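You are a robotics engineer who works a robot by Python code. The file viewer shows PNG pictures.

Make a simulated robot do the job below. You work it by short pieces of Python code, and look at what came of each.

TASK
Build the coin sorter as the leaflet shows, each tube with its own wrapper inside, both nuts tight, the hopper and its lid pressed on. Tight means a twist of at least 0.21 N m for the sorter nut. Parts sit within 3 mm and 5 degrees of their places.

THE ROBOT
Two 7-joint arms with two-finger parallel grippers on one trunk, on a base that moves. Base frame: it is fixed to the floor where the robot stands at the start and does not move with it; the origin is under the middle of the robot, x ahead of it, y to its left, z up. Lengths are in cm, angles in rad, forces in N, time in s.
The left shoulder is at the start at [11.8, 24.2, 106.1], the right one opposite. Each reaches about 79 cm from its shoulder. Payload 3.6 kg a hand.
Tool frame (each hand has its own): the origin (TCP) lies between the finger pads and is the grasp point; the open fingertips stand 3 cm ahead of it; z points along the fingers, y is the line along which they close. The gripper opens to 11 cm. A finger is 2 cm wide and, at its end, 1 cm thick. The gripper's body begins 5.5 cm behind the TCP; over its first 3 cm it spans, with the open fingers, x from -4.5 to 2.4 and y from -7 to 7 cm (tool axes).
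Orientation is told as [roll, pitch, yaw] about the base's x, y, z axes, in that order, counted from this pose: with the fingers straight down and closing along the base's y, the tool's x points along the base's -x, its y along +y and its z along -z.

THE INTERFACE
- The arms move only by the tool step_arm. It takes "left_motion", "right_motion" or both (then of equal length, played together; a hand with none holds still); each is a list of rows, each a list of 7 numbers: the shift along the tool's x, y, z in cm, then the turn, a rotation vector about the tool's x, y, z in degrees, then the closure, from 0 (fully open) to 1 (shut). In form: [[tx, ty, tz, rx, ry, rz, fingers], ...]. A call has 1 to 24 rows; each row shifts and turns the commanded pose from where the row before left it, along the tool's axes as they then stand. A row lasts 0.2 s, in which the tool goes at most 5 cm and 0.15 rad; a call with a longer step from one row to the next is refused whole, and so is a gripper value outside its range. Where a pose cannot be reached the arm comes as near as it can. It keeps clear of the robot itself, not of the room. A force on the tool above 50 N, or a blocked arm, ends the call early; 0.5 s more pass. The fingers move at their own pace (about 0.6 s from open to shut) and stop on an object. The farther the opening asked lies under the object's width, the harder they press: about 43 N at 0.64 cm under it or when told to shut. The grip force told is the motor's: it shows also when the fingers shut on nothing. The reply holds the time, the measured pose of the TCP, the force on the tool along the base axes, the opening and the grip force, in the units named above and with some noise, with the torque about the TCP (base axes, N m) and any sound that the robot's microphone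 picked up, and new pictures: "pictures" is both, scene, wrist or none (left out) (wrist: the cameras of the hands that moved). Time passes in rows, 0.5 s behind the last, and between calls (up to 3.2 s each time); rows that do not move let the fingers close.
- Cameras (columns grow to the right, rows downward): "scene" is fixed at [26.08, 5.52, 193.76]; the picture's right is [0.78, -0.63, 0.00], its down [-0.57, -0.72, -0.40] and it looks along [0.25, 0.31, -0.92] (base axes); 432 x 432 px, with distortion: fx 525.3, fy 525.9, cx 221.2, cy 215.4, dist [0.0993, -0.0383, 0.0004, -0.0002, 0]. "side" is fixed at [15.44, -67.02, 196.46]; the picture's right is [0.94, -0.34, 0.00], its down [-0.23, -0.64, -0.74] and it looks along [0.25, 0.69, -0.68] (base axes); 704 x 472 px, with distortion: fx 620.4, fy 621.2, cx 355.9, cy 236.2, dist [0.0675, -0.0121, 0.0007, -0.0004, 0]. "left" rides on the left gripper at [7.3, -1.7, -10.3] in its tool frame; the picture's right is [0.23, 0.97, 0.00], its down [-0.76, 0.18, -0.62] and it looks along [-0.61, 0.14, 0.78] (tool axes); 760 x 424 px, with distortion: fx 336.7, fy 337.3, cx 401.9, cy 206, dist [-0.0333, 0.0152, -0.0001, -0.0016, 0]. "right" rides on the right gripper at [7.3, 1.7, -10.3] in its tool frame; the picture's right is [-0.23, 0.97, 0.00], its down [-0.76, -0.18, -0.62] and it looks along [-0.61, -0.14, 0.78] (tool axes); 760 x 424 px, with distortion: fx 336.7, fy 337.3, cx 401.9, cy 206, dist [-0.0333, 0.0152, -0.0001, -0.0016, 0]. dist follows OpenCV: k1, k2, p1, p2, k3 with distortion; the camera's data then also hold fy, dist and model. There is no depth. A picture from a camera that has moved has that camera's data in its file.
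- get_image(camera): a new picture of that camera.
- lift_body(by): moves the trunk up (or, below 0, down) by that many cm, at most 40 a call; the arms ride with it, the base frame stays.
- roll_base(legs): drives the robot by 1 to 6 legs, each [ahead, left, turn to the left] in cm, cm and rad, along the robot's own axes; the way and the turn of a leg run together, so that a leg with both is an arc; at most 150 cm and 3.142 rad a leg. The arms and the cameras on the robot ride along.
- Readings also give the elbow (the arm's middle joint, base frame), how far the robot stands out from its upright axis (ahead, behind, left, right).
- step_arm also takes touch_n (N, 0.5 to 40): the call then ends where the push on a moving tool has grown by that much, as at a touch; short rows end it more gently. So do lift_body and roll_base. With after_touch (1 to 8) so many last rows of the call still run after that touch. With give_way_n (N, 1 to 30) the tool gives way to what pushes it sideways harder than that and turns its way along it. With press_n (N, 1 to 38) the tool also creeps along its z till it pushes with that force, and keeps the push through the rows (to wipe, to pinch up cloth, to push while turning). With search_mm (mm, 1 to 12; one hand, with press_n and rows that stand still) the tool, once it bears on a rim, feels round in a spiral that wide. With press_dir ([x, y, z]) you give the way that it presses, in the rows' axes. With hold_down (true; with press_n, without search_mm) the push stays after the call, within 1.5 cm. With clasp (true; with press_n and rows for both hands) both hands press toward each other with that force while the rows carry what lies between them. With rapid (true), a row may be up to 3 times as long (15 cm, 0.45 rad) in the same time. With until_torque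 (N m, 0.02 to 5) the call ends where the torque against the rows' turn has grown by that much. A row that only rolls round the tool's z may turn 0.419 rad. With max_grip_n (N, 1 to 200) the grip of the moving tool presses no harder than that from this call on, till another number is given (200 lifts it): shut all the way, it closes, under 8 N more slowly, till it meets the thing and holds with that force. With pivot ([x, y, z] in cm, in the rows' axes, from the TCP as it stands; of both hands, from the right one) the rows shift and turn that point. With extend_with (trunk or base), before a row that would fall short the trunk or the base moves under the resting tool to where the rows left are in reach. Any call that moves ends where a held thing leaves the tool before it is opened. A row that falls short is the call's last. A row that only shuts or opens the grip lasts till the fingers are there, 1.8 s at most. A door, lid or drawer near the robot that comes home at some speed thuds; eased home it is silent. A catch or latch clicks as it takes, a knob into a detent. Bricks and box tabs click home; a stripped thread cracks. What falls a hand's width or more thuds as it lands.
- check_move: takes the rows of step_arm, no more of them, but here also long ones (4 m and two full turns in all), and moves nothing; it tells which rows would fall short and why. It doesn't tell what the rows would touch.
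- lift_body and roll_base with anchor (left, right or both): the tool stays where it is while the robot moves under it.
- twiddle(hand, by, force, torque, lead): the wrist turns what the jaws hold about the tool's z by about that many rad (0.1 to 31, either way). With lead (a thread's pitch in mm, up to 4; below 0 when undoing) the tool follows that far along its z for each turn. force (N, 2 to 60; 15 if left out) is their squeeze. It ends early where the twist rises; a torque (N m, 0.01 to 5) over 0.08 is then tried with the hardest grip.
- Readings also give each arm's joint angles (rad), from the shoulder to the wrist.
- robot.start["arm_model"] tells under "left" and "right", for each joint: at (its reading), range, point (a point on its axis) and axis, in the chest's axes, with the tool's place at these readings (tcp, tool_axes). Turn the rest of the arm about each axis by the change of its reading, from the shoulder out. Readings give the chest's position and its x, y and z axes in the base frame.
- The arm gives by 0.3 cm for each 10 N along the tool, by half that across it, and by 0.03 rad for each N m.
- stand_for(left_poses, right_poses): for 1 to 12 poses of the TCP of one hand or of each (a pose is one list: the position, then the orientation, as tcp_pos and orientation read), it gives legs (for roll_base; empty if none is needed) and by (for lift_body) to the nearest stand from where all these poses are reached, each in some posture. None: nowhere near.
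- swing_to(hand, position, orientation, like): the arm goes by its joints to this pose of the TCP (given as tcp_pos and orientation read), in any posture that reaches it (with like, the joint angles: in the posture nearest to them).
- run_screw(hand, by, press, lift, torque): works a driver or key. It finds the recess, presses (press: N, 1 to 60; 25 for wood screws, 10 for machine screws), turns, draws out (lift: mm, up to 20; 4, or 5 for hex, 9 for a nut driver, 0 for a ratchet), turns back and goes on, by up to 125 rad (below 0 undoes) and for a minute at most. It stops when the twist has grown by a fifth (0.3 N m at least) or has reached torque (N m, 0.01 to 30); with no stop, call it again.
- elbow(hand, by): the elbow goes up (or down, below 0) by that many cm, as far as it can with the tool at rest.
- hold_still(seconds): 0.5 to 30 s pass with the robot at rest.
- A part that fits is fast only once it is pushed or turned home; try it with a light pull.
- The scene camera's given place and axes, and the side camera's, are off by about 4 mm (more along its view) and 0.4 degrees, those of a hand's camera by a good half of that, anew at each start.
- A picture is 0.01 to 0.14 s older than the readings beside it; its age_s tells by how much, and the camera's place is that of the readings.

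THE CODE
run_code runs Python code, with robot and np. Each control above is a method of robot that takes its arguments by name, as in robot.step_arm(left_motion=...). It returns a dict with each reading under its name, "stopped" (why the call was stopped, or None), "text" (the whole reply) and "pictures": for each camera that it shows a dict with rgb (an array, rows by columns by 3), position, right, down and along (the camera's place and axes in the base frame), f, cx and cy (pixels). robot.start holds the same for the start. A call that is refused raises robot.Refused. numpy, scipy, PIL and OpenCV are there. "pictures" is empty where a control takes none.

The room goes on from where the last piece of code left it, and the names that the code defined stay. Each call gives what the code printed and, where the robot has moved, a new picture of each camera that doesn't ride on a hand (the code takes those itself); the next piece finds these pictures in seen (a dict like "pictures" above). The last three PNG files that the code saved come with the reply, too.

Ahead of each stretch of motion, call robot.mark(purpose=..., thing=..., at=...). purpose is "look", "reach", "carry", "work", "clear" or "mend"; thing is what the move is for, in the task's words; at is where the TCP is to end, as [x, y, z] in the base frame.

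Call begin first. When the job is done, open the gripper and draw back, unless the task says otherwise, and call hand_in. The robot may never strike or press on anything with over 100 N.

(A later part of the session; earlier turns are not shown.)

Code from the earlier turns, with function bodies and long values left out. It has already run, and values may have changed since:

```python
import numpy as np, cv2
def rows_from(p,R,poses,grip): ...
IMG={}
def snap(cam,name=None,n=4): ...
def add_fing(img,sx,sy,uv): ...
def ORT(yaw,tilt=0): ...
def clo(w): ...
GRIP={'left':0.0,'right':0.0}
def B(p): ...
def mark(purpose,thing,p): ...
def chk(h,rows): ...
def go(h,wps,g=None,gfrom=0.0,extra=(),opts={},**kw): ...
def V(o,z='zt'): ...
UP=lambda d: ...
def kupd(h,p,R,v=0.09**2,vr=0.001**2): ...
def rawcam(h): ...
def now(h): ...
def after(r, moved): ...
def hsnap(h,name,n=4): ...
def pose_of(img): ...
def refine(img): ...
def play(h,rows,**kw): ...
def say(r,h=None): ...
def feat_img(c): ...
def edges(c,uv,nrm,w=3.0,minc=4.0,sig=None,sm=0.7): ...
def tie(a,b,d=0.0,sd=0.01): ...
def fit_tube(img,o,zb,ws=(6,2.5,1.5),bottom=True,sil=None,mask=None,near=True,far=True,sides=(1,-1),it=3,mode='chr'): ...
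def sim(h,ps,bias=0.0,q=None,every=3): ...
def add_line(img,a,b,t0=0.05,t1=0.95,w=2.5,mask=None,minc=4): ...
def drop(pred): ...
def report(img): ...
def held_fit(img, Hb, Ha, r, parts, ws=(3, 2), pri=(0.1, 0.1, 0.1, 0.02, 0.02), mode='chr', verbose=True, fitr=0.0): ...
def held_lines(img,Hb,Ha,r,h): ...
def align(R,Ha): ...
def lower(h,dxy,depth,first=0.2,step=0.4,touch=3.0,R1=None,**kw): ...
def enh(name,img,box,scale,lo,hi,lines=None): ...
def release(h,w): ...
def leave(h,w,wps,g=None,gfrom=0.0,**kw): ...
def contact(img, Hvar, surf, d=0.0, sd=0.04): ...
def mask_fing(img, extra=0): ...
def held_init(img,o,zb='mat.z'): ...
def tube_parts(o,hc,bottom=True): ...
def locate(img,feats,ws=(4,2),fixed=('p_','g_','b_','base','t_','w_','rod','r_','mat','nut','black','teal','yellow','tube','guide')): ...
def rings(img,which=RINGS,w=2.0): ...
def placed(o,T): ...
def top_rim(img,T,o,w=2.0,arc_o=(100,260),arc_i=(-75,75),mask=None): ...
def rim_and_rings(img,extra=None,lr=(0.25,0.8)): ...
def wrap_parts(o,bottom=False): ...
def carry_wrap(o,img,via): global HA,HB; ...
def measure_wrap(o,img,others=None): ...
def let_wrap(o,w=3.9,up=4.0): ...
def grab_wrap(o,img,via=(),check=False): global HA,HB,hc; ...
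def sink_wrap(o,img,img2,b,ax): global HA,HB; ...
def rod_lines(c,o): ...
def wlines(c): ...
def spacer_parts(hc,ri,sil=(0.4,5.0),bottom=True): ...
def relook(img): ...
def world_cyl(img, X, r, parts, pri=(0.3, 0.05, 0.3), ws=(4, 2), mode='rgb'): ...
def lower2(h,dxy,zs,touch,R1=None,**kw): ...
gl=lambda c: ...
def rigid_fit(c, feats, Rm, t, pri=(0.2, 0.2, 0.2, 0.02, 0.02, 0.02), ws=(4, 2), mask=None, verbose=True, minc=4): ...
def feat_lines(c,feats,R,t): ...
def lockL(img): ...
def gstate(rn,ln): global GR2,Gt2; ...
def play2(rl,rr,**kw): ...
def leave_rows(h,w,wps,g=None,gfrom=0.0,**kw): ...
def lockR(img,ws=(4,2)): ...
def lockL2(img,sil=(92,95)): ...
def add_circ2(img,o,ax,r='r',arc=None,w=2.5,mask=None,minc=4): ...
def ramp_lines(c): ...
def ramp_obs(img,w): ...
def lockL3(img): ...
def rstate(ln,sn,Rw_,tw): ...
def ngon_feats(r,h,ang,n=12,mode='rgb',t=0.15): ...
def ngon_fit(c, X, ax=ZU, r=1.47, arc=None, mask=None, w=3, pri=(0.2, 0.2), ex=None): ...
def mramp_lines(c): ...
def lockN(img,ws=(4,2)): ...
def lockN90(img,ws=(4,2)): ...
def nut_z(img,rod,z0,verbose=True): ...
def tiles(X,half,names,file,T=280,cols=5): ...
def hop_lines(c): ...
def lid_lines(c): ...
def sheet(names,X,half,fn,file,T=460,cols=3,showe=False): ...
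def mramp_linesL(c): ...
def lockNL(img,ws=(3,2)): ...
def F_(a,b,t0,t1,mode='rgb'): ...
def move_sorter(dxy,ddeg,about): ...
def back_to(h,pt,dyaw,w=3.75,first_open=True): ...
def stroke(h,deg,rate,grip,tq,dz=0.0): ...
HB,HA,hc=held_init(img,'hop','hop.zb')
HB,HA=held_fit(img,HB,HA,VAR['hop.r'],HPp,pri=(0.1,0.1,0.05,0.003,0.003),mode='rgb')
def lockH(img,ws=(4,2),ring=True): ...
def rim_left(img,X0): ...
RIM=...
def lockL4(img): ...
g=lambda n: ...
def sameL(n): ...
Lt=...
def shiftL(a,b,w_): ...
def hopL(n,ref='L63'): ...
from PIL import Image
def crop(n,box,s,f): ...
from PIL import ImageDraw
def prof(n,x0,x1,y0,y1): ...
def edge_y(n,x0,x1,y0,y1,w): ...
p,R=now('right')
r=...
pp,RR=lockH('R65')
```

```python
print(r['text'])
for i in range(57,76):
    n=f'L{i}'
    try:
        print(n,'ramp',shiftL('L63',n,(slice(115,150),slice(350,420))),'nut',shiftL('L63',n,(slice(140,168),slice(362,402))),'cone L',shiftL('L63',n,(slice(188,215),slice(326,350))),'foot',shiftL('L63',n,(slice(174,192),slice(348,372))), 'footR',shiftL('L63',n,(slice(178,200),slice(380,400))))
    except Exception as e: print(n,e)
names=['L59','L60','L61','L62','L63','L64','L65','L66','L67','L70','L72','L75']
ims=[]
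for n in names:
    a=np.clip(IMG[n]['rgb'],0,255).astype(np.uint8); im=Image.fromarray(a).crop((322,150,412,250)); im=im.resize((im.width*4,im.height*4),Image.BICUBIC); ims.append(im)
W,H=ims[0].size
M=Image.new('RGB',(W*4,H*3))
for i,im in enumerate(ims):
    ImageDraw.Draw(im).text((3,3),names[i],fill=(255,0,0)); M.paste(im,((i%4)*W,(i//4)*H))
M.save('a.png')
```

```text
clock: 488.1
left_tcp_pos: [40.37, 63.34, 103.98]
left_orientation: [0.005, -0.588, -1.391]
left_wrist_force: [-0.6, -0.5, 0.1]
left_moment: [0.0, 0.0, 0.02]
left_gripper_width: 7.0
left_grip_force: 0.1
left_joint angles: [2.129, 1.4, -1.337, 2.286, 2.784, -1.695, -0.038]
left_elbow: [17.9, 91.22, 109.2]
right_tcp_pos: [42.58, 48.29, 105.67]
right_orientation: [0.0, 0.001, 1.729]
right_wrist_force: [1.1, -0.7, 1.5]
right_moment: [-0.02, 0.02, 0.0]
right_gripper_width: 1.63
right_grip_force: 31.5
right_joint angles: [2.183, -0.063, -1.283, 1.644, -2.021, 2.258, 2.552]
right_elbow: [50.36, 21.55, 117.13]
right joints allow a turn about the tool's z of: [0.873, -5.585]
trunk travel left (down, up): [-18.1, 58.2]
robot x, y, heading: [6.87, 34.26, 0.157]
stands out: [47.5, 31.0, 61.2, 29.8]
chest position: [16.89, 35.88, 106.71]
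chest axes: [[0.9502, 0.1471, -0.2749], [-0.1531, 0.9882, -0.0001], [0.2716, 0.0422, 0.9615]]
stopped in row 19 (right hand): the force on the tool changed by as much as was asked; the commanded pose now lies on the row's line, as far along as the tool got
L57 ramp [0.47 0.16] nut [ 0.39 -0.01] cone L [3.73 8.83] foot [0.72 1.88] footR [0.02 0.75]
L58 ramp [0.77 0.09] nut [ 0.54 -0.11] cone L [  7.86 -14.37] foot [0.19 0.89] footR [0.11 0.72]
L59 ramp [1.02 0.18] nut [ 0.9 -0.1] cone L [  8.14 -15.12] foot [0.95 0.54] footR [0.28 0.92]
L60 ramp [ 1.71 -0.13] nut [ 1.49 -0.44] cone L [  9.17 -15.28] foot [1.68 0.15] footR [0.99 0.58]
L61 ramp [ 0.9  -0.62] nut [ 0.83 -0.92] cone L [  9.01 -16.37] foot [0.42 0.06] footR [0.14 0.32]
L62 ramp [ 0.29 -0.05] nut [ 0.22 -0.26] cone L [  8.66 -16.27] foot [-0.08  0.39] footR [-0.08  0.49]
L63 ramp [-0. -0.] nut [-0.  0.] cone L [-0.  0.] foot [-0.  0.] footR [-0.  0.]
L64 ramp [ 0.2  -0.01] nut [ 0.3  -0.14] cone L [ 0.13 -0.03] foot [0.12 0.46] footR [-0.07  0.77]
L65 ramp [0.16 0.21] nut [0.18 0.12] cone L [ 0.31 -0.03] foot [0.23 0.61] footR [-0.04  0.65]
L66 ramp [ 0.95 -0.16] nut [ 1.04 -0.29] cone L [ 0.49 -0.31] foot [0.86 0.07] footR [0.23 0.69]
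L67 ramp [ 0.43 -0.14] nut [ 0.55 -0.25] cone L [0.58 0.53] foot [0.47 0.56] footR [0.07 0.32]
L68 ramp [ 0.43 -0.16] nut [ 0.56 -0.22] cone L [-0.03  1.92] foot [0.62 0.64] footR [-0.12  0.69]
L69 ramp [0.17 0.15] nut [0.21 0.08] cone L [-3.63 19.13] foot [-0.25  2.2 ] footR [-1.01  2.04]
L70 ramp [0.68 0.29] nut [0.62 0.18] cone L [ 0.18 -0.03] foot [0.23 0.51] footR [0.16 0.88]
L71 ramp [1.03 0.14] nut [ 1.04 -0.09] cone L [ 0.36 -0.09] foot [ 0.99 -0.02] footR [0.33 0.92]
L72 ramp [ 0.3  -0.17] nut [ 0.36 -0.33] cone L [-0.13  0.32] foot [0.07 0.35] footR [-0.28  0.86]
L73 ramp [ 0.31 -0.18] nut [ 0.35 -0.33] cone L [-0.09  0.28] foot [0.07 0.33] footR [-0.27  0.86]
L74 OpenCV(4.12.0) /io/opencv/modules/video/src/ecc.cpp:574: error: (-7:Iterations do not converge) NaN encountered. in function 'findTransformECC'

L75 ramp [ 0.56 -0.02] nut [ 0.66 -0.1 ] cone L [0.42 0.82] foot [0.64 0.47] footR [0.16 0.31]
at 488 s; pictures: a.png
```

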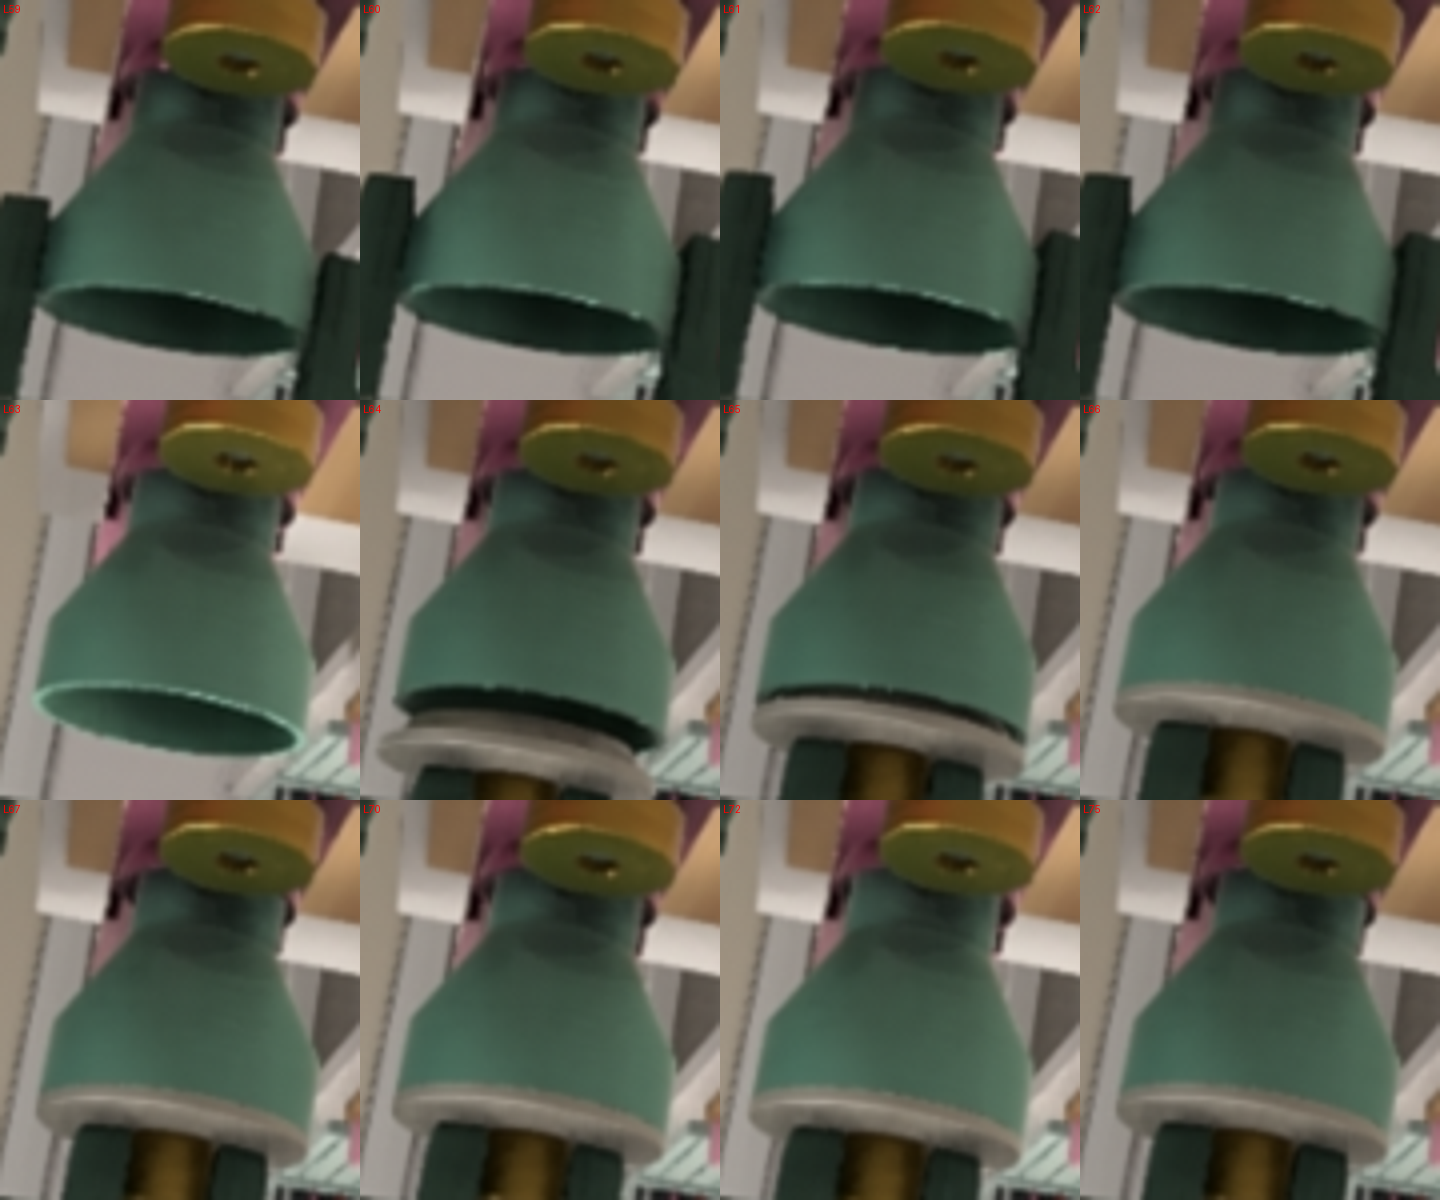

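```python
p,R=now('right')
mark('work','hopper',p)
r=play('right',[[0,0,0,0,0,0,GRIP['right']]]*10,press_n=30)
print(r['text'][-600:])
hsnap('left','L76'); sameL('L76'); hopL('L76')
```

```text
+ left_mean force [0.14, -0.12, 0.22]
   + right_mean force [2.7, -0.13, 25.6]
right t 490.3 T [  0.34   7.8  105.48] rpy [-0.41 -0.28 89.93] F [2.7, -1.0, 28.6] M [-0.05, -0.08, -0.05] w 1.64 g 31.4 elb [  4. -20. 117.] q [2.18, -0.06, -1.28, 1.65, -2.03, 2.25, 2.56] inn [-0.02 -0.12 -0.04]
, -0.005, 1.728]
right_wrist_force: [2.7, -1.0, 28.6]
right_mean force: [2.7, -0.13, 25.6]
right_moment: [-0.05, -0.08, -0.05]
right_gripper_width: 1.64
right_grip_force: 31.4
right_joint angles: [2.18, -0.063, -1.283, 1.651, -2.026, 2.251, 2.56]
right_elbow: [50.46, 21.44, 117.2]
right joints allow a turn about the tool's z of: [0.698, -5.585]
trunk travel left (down, up): [-18.1, 58.2]
robot x, y, heading: [6.87, 34.26, 0.157]
stands out: [47.4, 31.0, 61.1, 29.9]
chest position: [16.85, 35.81, 106.74]
chest axes: [[0.9504, 0.1472, -0.2739], [-0.153, 0.9882, 0.0003], [0.2707, 0.0416, 0.9618]]
L76 ramp [ 1.7  -0.39] cone L [0.78 0.5 ] lid vs L66 [ 0.81 -0.44]
at 490 s; pictures: scene, side
```

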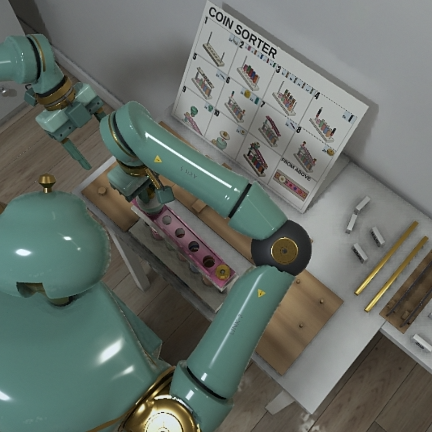

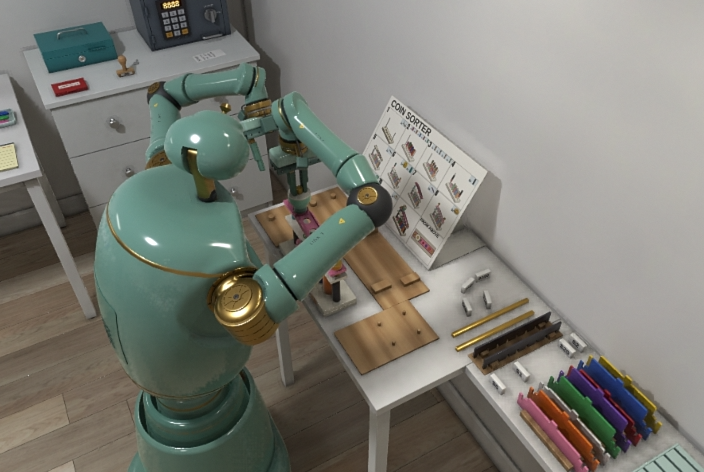

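```python
r=robot.hold_still(seconds=0.5); print(r['right_wrist_force'], r.get('right_mean force'), r['right_tcp_pos']); print([l for l in r['text'].split('\n') if ':' not in l or 'heard' in l or 'sound' in l])
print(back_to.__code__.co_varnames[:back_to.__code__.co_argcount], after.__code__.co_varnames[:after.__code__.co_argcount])
```

```text
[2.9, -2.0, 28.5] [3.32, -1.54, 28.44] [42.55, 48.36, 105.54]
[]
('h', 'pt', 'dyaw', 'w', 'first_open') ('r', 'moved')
at 491 s; pictures: scene, side
```

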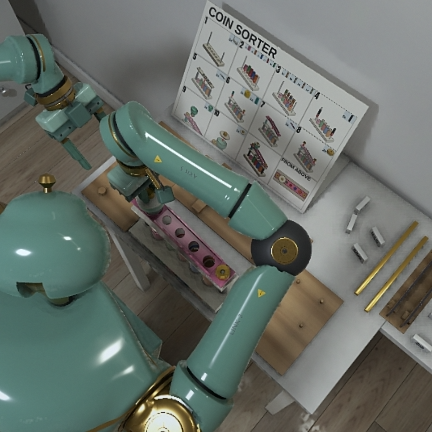

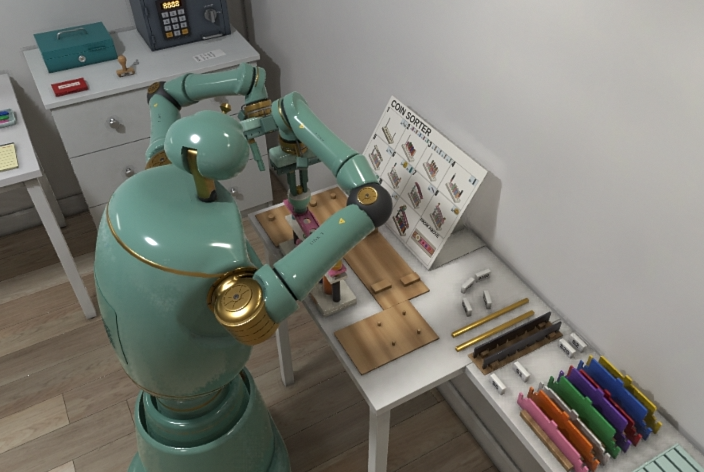

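```python
p,R=now('right'); g=GRIP['right']
mark('work','hopper',p+[0,0,0.2])
r=play('right',[[0,0,-0.3,0,0,0,g]]*3+[[0,0,-0.12,0,0,0,g]]+[[0,0,0,0,0,0,g]]*3)
F=r['right_mean force'][2]
d=(F+3.5)*0.036
print('F',F,'d',d)
if d>0.03:
    r=play('right',[[0,0,-d/2,0,0,0,g]]*2+[[0,0,0,0,0,0,g]]*4)
hsnap('left','L77'); sameL('L77'); hopL('L77')
```

```text
+ left_mean force [0.1, -0.16, 0.32]
   + right_mean force [0.51, 1.02, 2.91]
right t 492.3 T [  0.36   7.85 105.52] rpy [-0.13 -0.14 90.01] F [0.0, 1.1, 3.8] M [0.12, -0.03, -0.01] w 1.64 g 31.7 elb [  4. -20. 117.] q [2.18, -0.06, -1.28, 1.65, -2.02, 2.25, 2.56] inn [ 0.03  0.05 -0.99]
F 2.91 d 0.23076
   + left_mean force [0.01, 0.05, 0.29]
   + right_mean force [-0.11, -0.07, 0.94]
right t 493.6 T [  0.36   7.8  105.67] rpy [ 0.01  0.01 90.05] F [0.7, -0.1, 1.3] M [0.01, 0.0, 0.0] w 1.64 g 31.5 elb [  4. -20. 117.] q [2.18, -0.06, -1.28, 1.64, -2.02, 2.26, 2.55] inn [ 0.   -0.1  -0.14]
Traceback (most recent call last):
  File "code177", line 10, in <module>
    hsnap('left','L77'); sameL('L77'); hopL('L77')
                                       ~~~~^^^^^^^
  File "code160", line 6, in hopL
    print(n,'ramp',shiftL(ref,n,(slice(115,150),slice(350,420))),'cone L',shiftL(ref,n,(slice(188,215),slice(326,350))),'lid vs L66',shiftL('L66',n,(slice(214,230),slice(336,385))) if n>='L66' else '')
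                   ~~~~~~^^^^^^^^^^^^^^^^^^^^^^^^^^^^^^^^^^^^^^^
  File "code160", line 4, in shiftL
    M=np.eye(2,3,dtype=np.float32); cc,M=cv2.findTransformECC(g(a)[w_],g(b)[w_],M,cv2.MOTION_TRANSLATION); return M[:,2].round(2)
                                                              ~^^^
TypeError: 'float' object is not callable
at 494 s; pictures: scene, side
```

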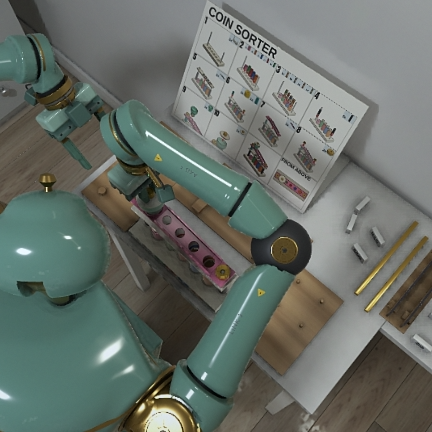

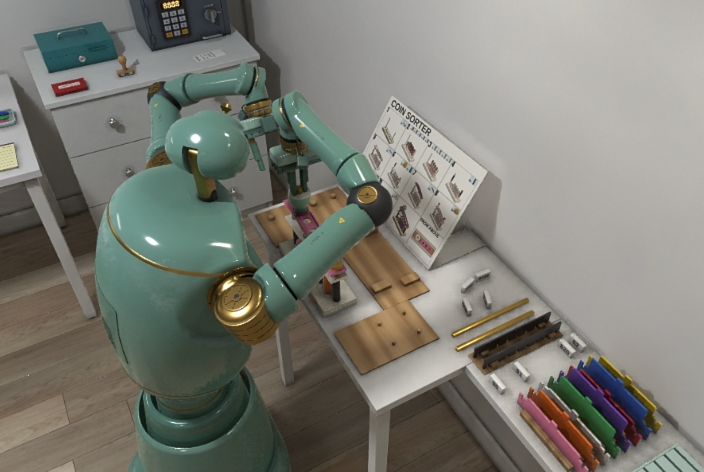

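```python
import cv2
def g(n): return IMG[n]['rgb'].astype(np.float32).mean(2)
hopL('L77')
G=GRIP['right']
r=play('right',[[0,0,-0.07,0,0,0,G]]*2+[[0,0,0,0,0,0,G]]*4)
hsnap('left','L78'); sameL('L78'); hopL('L78')
```

```text
L77 ramp [ 0.46 -0.13] cone L [0.36 1.69] lid vs L66 [0.1 1.3]
   + left_mean force [-0.1, 0.05, -0.07]
   + right_mean force [-0.47, -0.28, -0.58]
right t 494.9 T [  0.35   7.78 105.74] rpy [ 0.03  0.1  90.07] F [-0.5, -0.3, -0.3] M [-0.01, 0.03, 0.02] w 1.64 g 32.0 elb [  4. -20. 117.] q [2.19, -0.06, -1.28, 1.64, -2.02, 2.26, 2.55] inn [-0.03 -0.03 -0.18]
L78 ramp [ 0.28 -0.  ] cone L [-0.04  2.41] lid vs L66 [-0.    2.66]
at 495 s; pictures: scene, side
```

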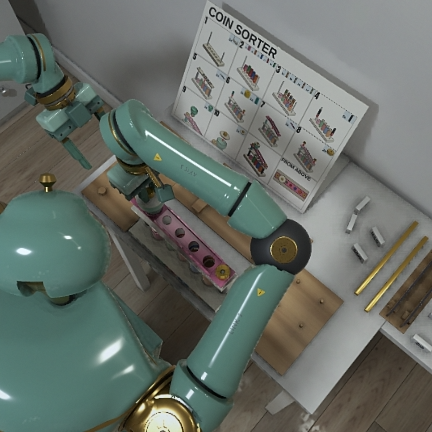

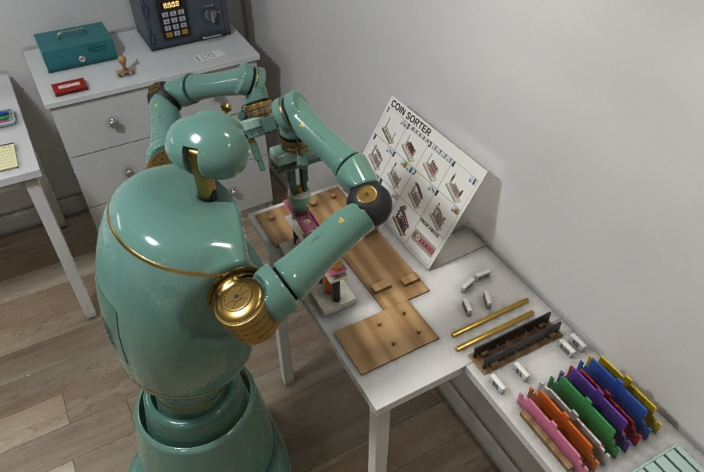

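```python
print('HB',HB,'HA',HA,'hc',hc)
p,R=now('right'); R1=ORT(90,0)
tgt=np.array([0.31,7.64,103.42])
mark('mend','hopper',tgt)
w=clo(7.2)
rows=rows_from(p,R,[(p+[0,0,-0.06],R)],GRIP['right'])
p1=p+[0,0,-0.06]
rows+=[[0,0,0,0,0,0,w]]
rows+=rows_from(p1,R,[(p1+(tgt-p1)*s,R1) for s in (0.15,0.45,0.75,0.93,1.0)],w)
assert chk('right',rows)
r=play('right',rows)
hsnap('left','L79'); hsnap('right','R66'); sameL('L79')
try: hopL('L79')
except Exception as e: print(e)
crop('L79',(300,100,460,270),6,'a.png'); crop('R66',(290,0,510,240),4,'b.png')
```

```text
HB [-0.02 -0.    6.66] HA [ 0.  0. -1.] hc 5.462291239090106
right t 496.9 T [  0.3    7.64 103.43] rpy [ 0.07  0.14 90.04] F [-0.6, 0.3, 0.0] M [-0.03, 0.0, -0.01] w 7.18 g 0.0 elb [  5. -20. 116.] q [2.14, -0.06, -1.3, 1.69, -2.04, 2.22, 2.6] inn [-0.02  0.01  0.02]
L79 ramp [0.33 0.17] cone L [-0.24  1.58] lid vs L66 [0.28 2.06]
at 497 s; pictures: scene, side, a.png, b.png
```

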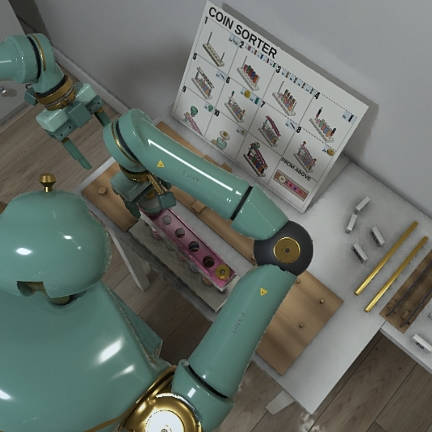

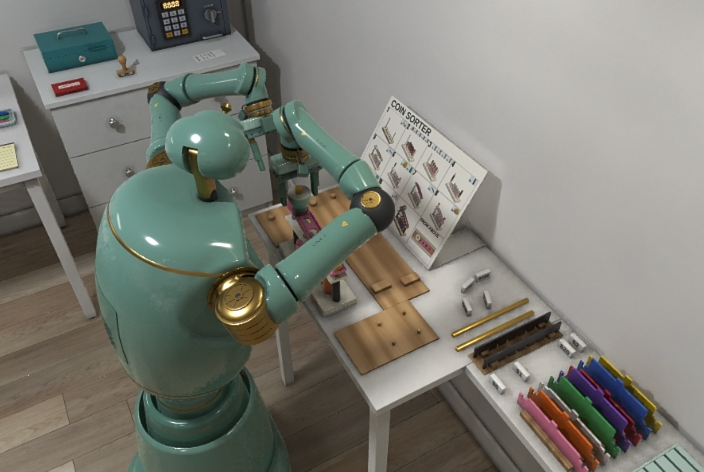

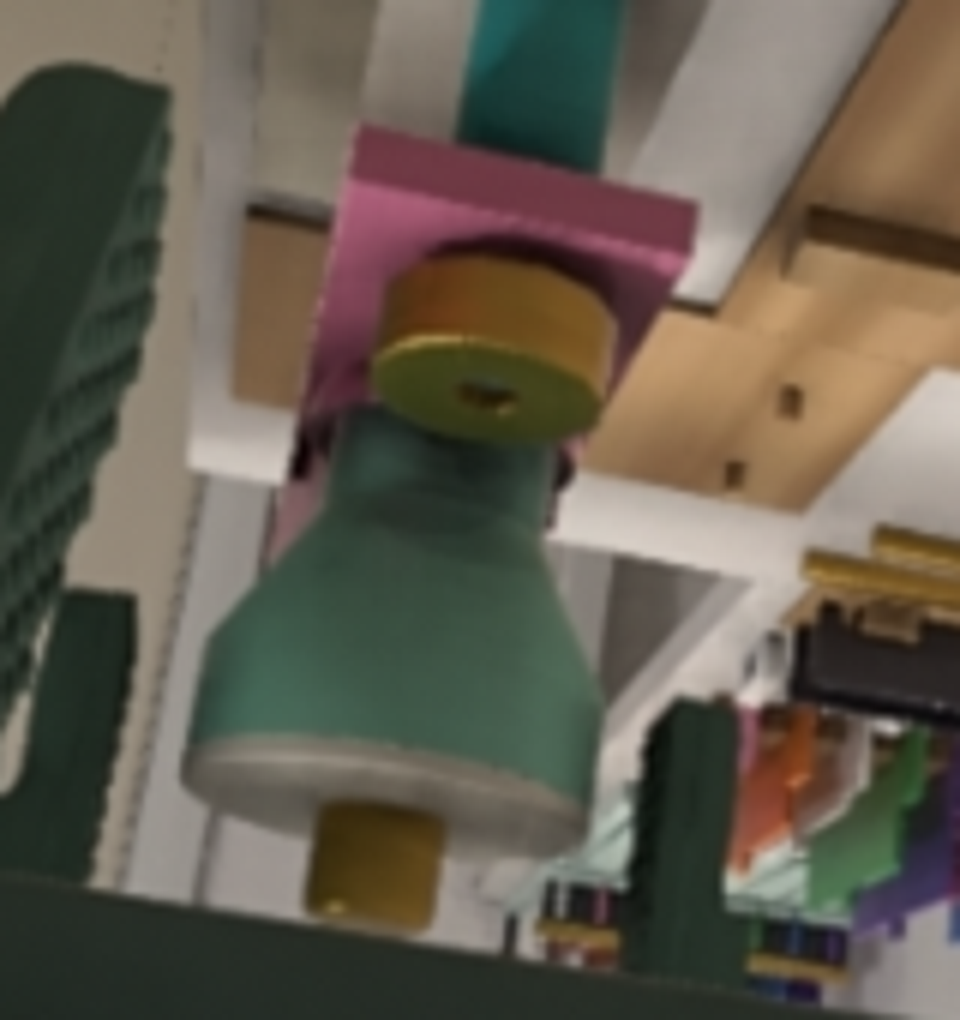

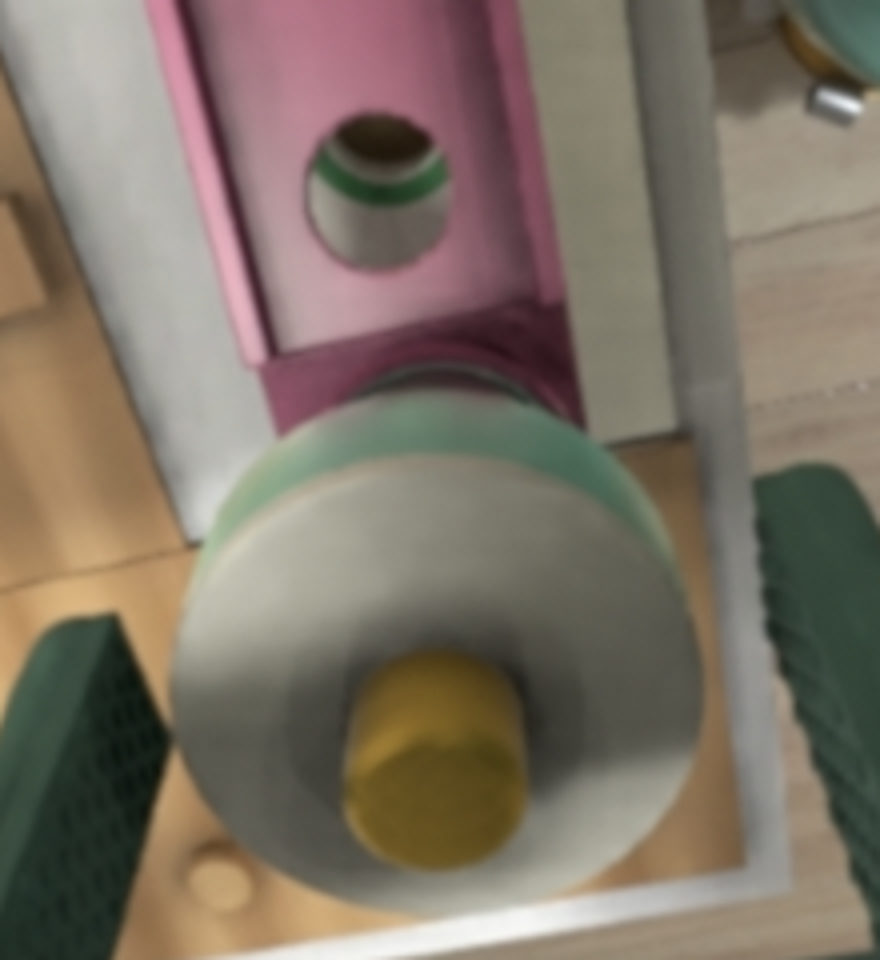

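```python
p,R=now('right')
mark('mend','hopper',p+[0,0,-0.2])
r=play('right',[[0,0,0,0,0,0,1.0]]+[[0,0,0,0,0,0,1.0]]*2,max_grip_n=25); GRIP['right']=1.0
hsnap('left','L80'); sameL('L80')
try: hopL('L80')
except Exception as e: print(e)
r=lower2('right',(0,0),[0.08,0.16,0.24,0.32,0.4,0.48,0.56,0.64],8.0)
print(r['stopped'])
hsnap('left','L81'); hsnap('right','R67'); sameL('L81')
try: hopL('L81')
except Exception as e: print(e)
```

```text
+ left_mean force [0.1, -0.08, 0.01]
   + right_mean force [0.25, -0.14, 0.86]
right t 498.5 T [  0.31   7.65 103.4 ] rpy [-0.18 -0.17 90.03] F [0.2, -0.6, 1.5] M [0.0, -0.03, 0.01] w 5.52 g 24.6 elb [  4. -20. 116.] q [2.13, -0.05, -1.3, 1.7, -2.04, 2.22, 2.6] inn [ 0.01  0.   -0.07]
L80 ramp [0.4  0.16] cone L [  7.44 -13.31] lid vs L66 [-0.88  1.3 ]
   > heard: snap
   + stopped in row 7 (right hand) the force on the tool changed by as much as was asked; the commanded pose now lies on the row's line, as far along as the tool got
   + heard snap
   STOPPED stopped in row 7 (right hand): the force on the tool changed by as much as was asked; the commanded pose now lies on the row's line, as far along as the tool got
right t 500.5 T [  0.36   7.56 103.31] rpy [-0.25 -0.26 89.97] F [0.7, 1.6, 1.5] M [0.01, 0.0, -0.04] w 5.52 g 24.8 elb [  4. -20. 116.] q [2.13, -0.05, -1.3, 1.7, -2.04, 2.22, 2.61] inn [ 0.01  0.   -0.07]
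went [ 0.05 -0.09 -0.09]
stopped in row 7 (right hand): the force on the tool changed by as much as was asked; the commanded pose now lies on the row's line, as far along as the tool got
L81 ramp [0.29 0.33] cone L [  8.42 -15.38] lid vs L66 [1.73 0.86]
at 500 s; pictures: scene, side
```

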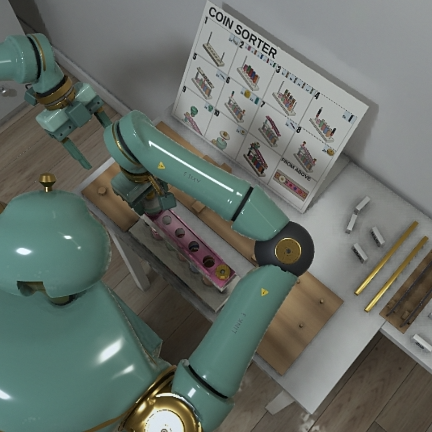

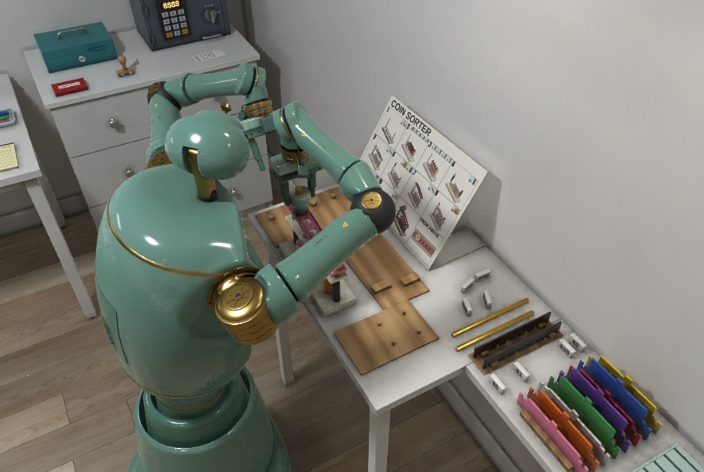

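```python
p,R=now('right')
mark('work','hopper',p+[0,0,0.05])
r=play('right',[[0,0,-0.08,0,0,0,1.0]]*3+[[0,0,0,0,0,0,1.0]]*4)
hsnap('left','L82'); sameL('L82')
print('lid vs L81',shiftL('L81','L82',(slice(214,230),slice(340,385))),'ramp',shiftL('L81','L82',(slice(115,150),slice(350,420))), 'knob', shiftL('L81','L82',(slice(228,252),slice(346,380))))
```

```text
+ left_mean force [-0.18, 0.15, -0.01]
   + right_mean force [0.14, -2.51, -2.56]
right t 501.9 T [  0.36   7.57 103.42] rpy [-0.23 -0.17 89.97] F [0.6, -3.0, -2.5] M [-0.03, -0.02, -0.02] w 5.52 g 25.0 elb [  4. -20. 116.] q [2.13, -0.05, -1.3, 1.7, -2.04, 2.22, 2.6] inn [ 0.01  0.01 -0.24]
lid vs L81 [-1.75 -0.75] ramp [ 0.02 -0.5 ] knob [-0.03 -0.27]
at 502 s; pictures: scene, side
```

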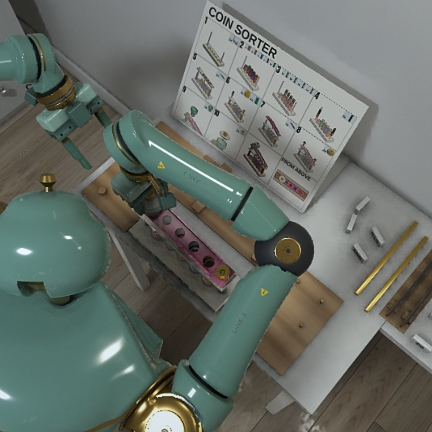

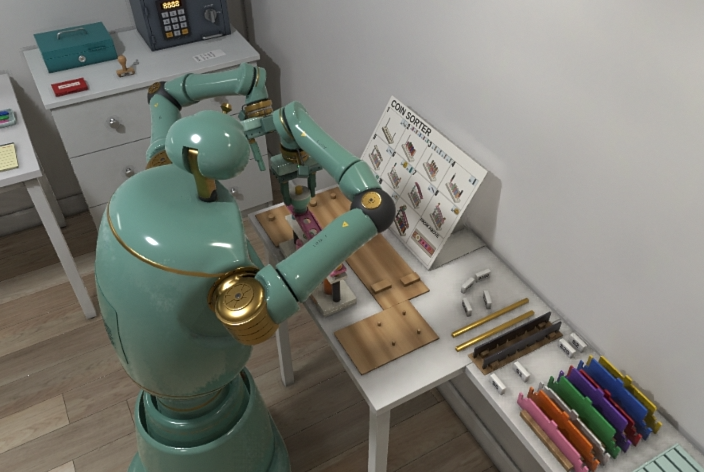

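```python
p,R=now('right')
end=np.array([0.0,-9.0,115.0])
mark('clear','hopper',end)
r=leave('right',7.6,[(np.array([p[0],p[1],109.5]),ORT(90,0)),(end,ORT(90,0))])
GRIP['right']=clo(7.6)
hsnap('left','L83',8); hsnap('right','R68',8); sameL('L83'); hopL('L83')
snap('scene','S43',8); snap('side','D43',8)
crop('L83',(300,0,480,270),4,'a.png'); crop('R68',(260,0,540,280),4,'b.png'); crop('S43',(100,160,260,320),6,'c.png')
```

```text
9 rows -> [  0.  -9. 115.]
right t 504.8 T [ -0.12  -8.94 115.1 ] rpy [-0.06  0.3  90.04] F [-0.4, 0.4, 0.0] M [-0.03, 0.0, 0.0] w 7.64 g 0.0 elb [ -1. -35. 123.] q [2.42, 0.44, -1.24, 1.86, -1.84, 2.48, 2.23] inn [-0.16  0.07  0.12]
L83 ramp [0.12 0.16] cone L [0.12 0.44] lid vs L66 [3.87 2.9 ]
at 505 s; pictures: scene, side, a.png, b.png, c.png
```

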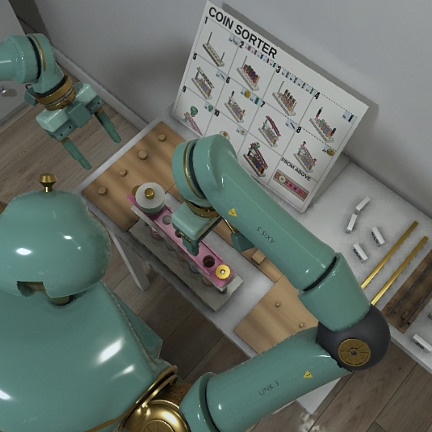

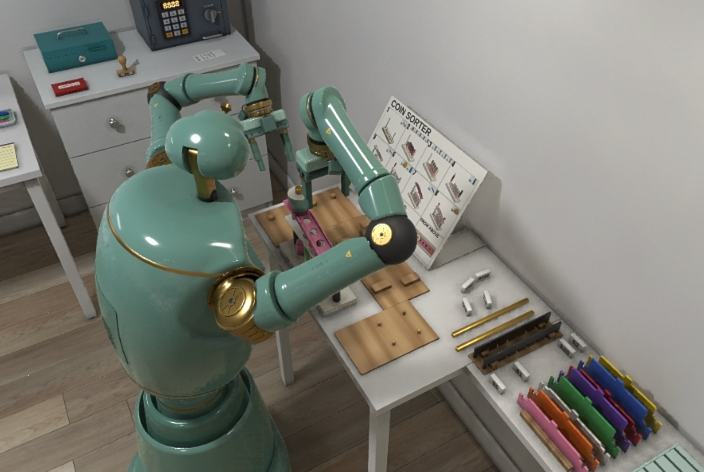

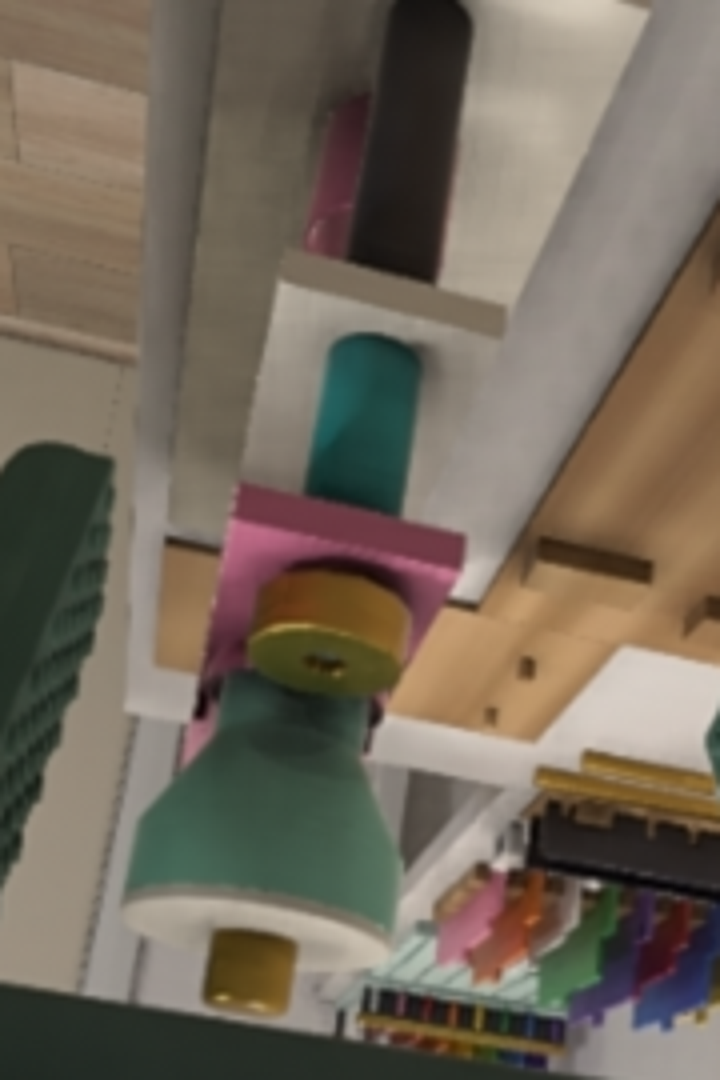

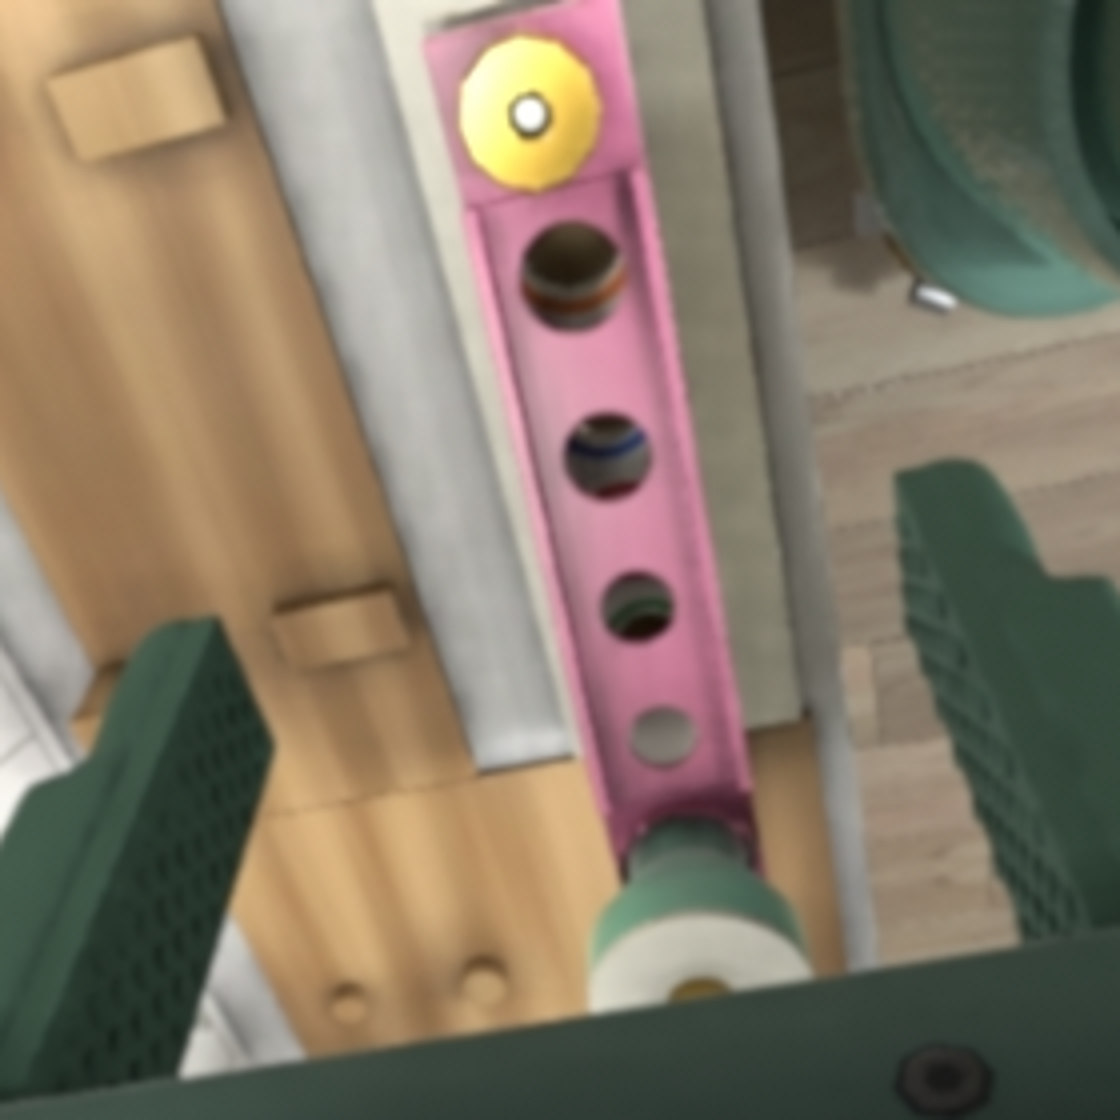

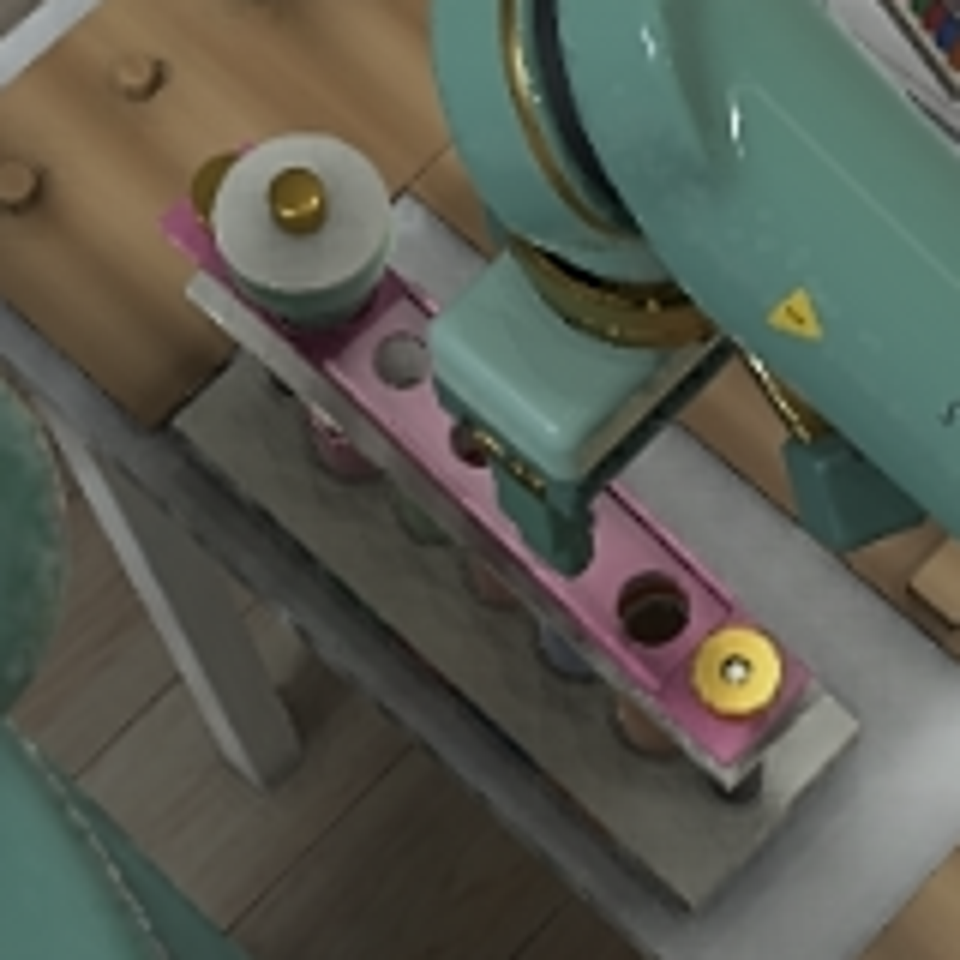

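```python
print('knob L79->L83',shiftL('L79','L83',(slice(240,256),slice(346,380))),'cone',shiftL('L79','L83',(slice(188,215),slice(326,350))),'right shoulder',shiftL('L79','L83',(slice(192,226),slice(386,402))))
for n in ['L63','L65','L66','L74','L79','L83']:
    P=IMG[n]['rgb'][214:238,362:368].astype(float).mean(1)
    print(n,np.round(P[:,0]).astype(int))
print('ramp/nut L63->L83',shiftL('L63','L83',(slice(115,150),slice(350,420))),shiftL('L63','L83',(slice(140,168),slice(362,402))),'plate',shiftL('L63','L83',(slice(55,90),slice(365,430))))
ims=[]
for n in ['L63','L65','L79','L83']:
    a=np.clip(IMG[n]['rgb'],0,255).astype(np.uint8); im=Image.fromarray(a).crop((322,150,412,262)); im=im.resize((im.width*4,im.height*4),Image.BICUBIC).rotate(180); ImageDraw.Draw(im).text((3,3),n,fill=(255,0,0)); ims.append(im)
W,H=ims[0].size; M=Image.new('RGB',(W*4,H))
for i,im in enumerate(ims): M.paste(im,(i*W,0))
M.save('a.png')
crop('D43',(240,160,440,380),5,'b.png')
a=np.clip(IMG['R68']['rgb'],0,255).astype(np.uint8); Image.fromarray(a).resize((1520,848),Image.LANCZOS).save('c.png')
```

```text
knob L79->L83 [-0.38 -1.24] cone [ 0.54 -1.38] right shoulder [-0.44 -2.86]
L63 [ 67  67  67  68  68  68  68  78  92  52  22  23  25  26  28  29  30  33  36  39  42  45  58 101]
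L65 [ 62  62  62  62  63  64  65  63  44  27  30  46  83 105 113 129 137 132 123 117 112  96  60  44]
L66 [ 63  64  64  64  65  66  69  80  97 107 118 140 140 129 120 115 109  94  61  46  52  58  62  66]
L74 [61 61 62 62 62 62 62 62 62 61 61 60 60 59 58 56 58 60 61 62 62 62 62 64]
L79 [ 62  62  63  63  63  63  63  64  67  79  97 107 116 132 129 115 107 103  97  81  59  51  57  63]
L83 [ 63  64  64  64  64  64  66  72  87 103 111 131 168 186 184 178 175 166 127  76  65  74  79  84]
ramp/nut L63->L83 [0.12 0.16] [0.13 0.18] plate [0.11 0.19]
at 505 s; pictures: a.png, b.png, c.png
```

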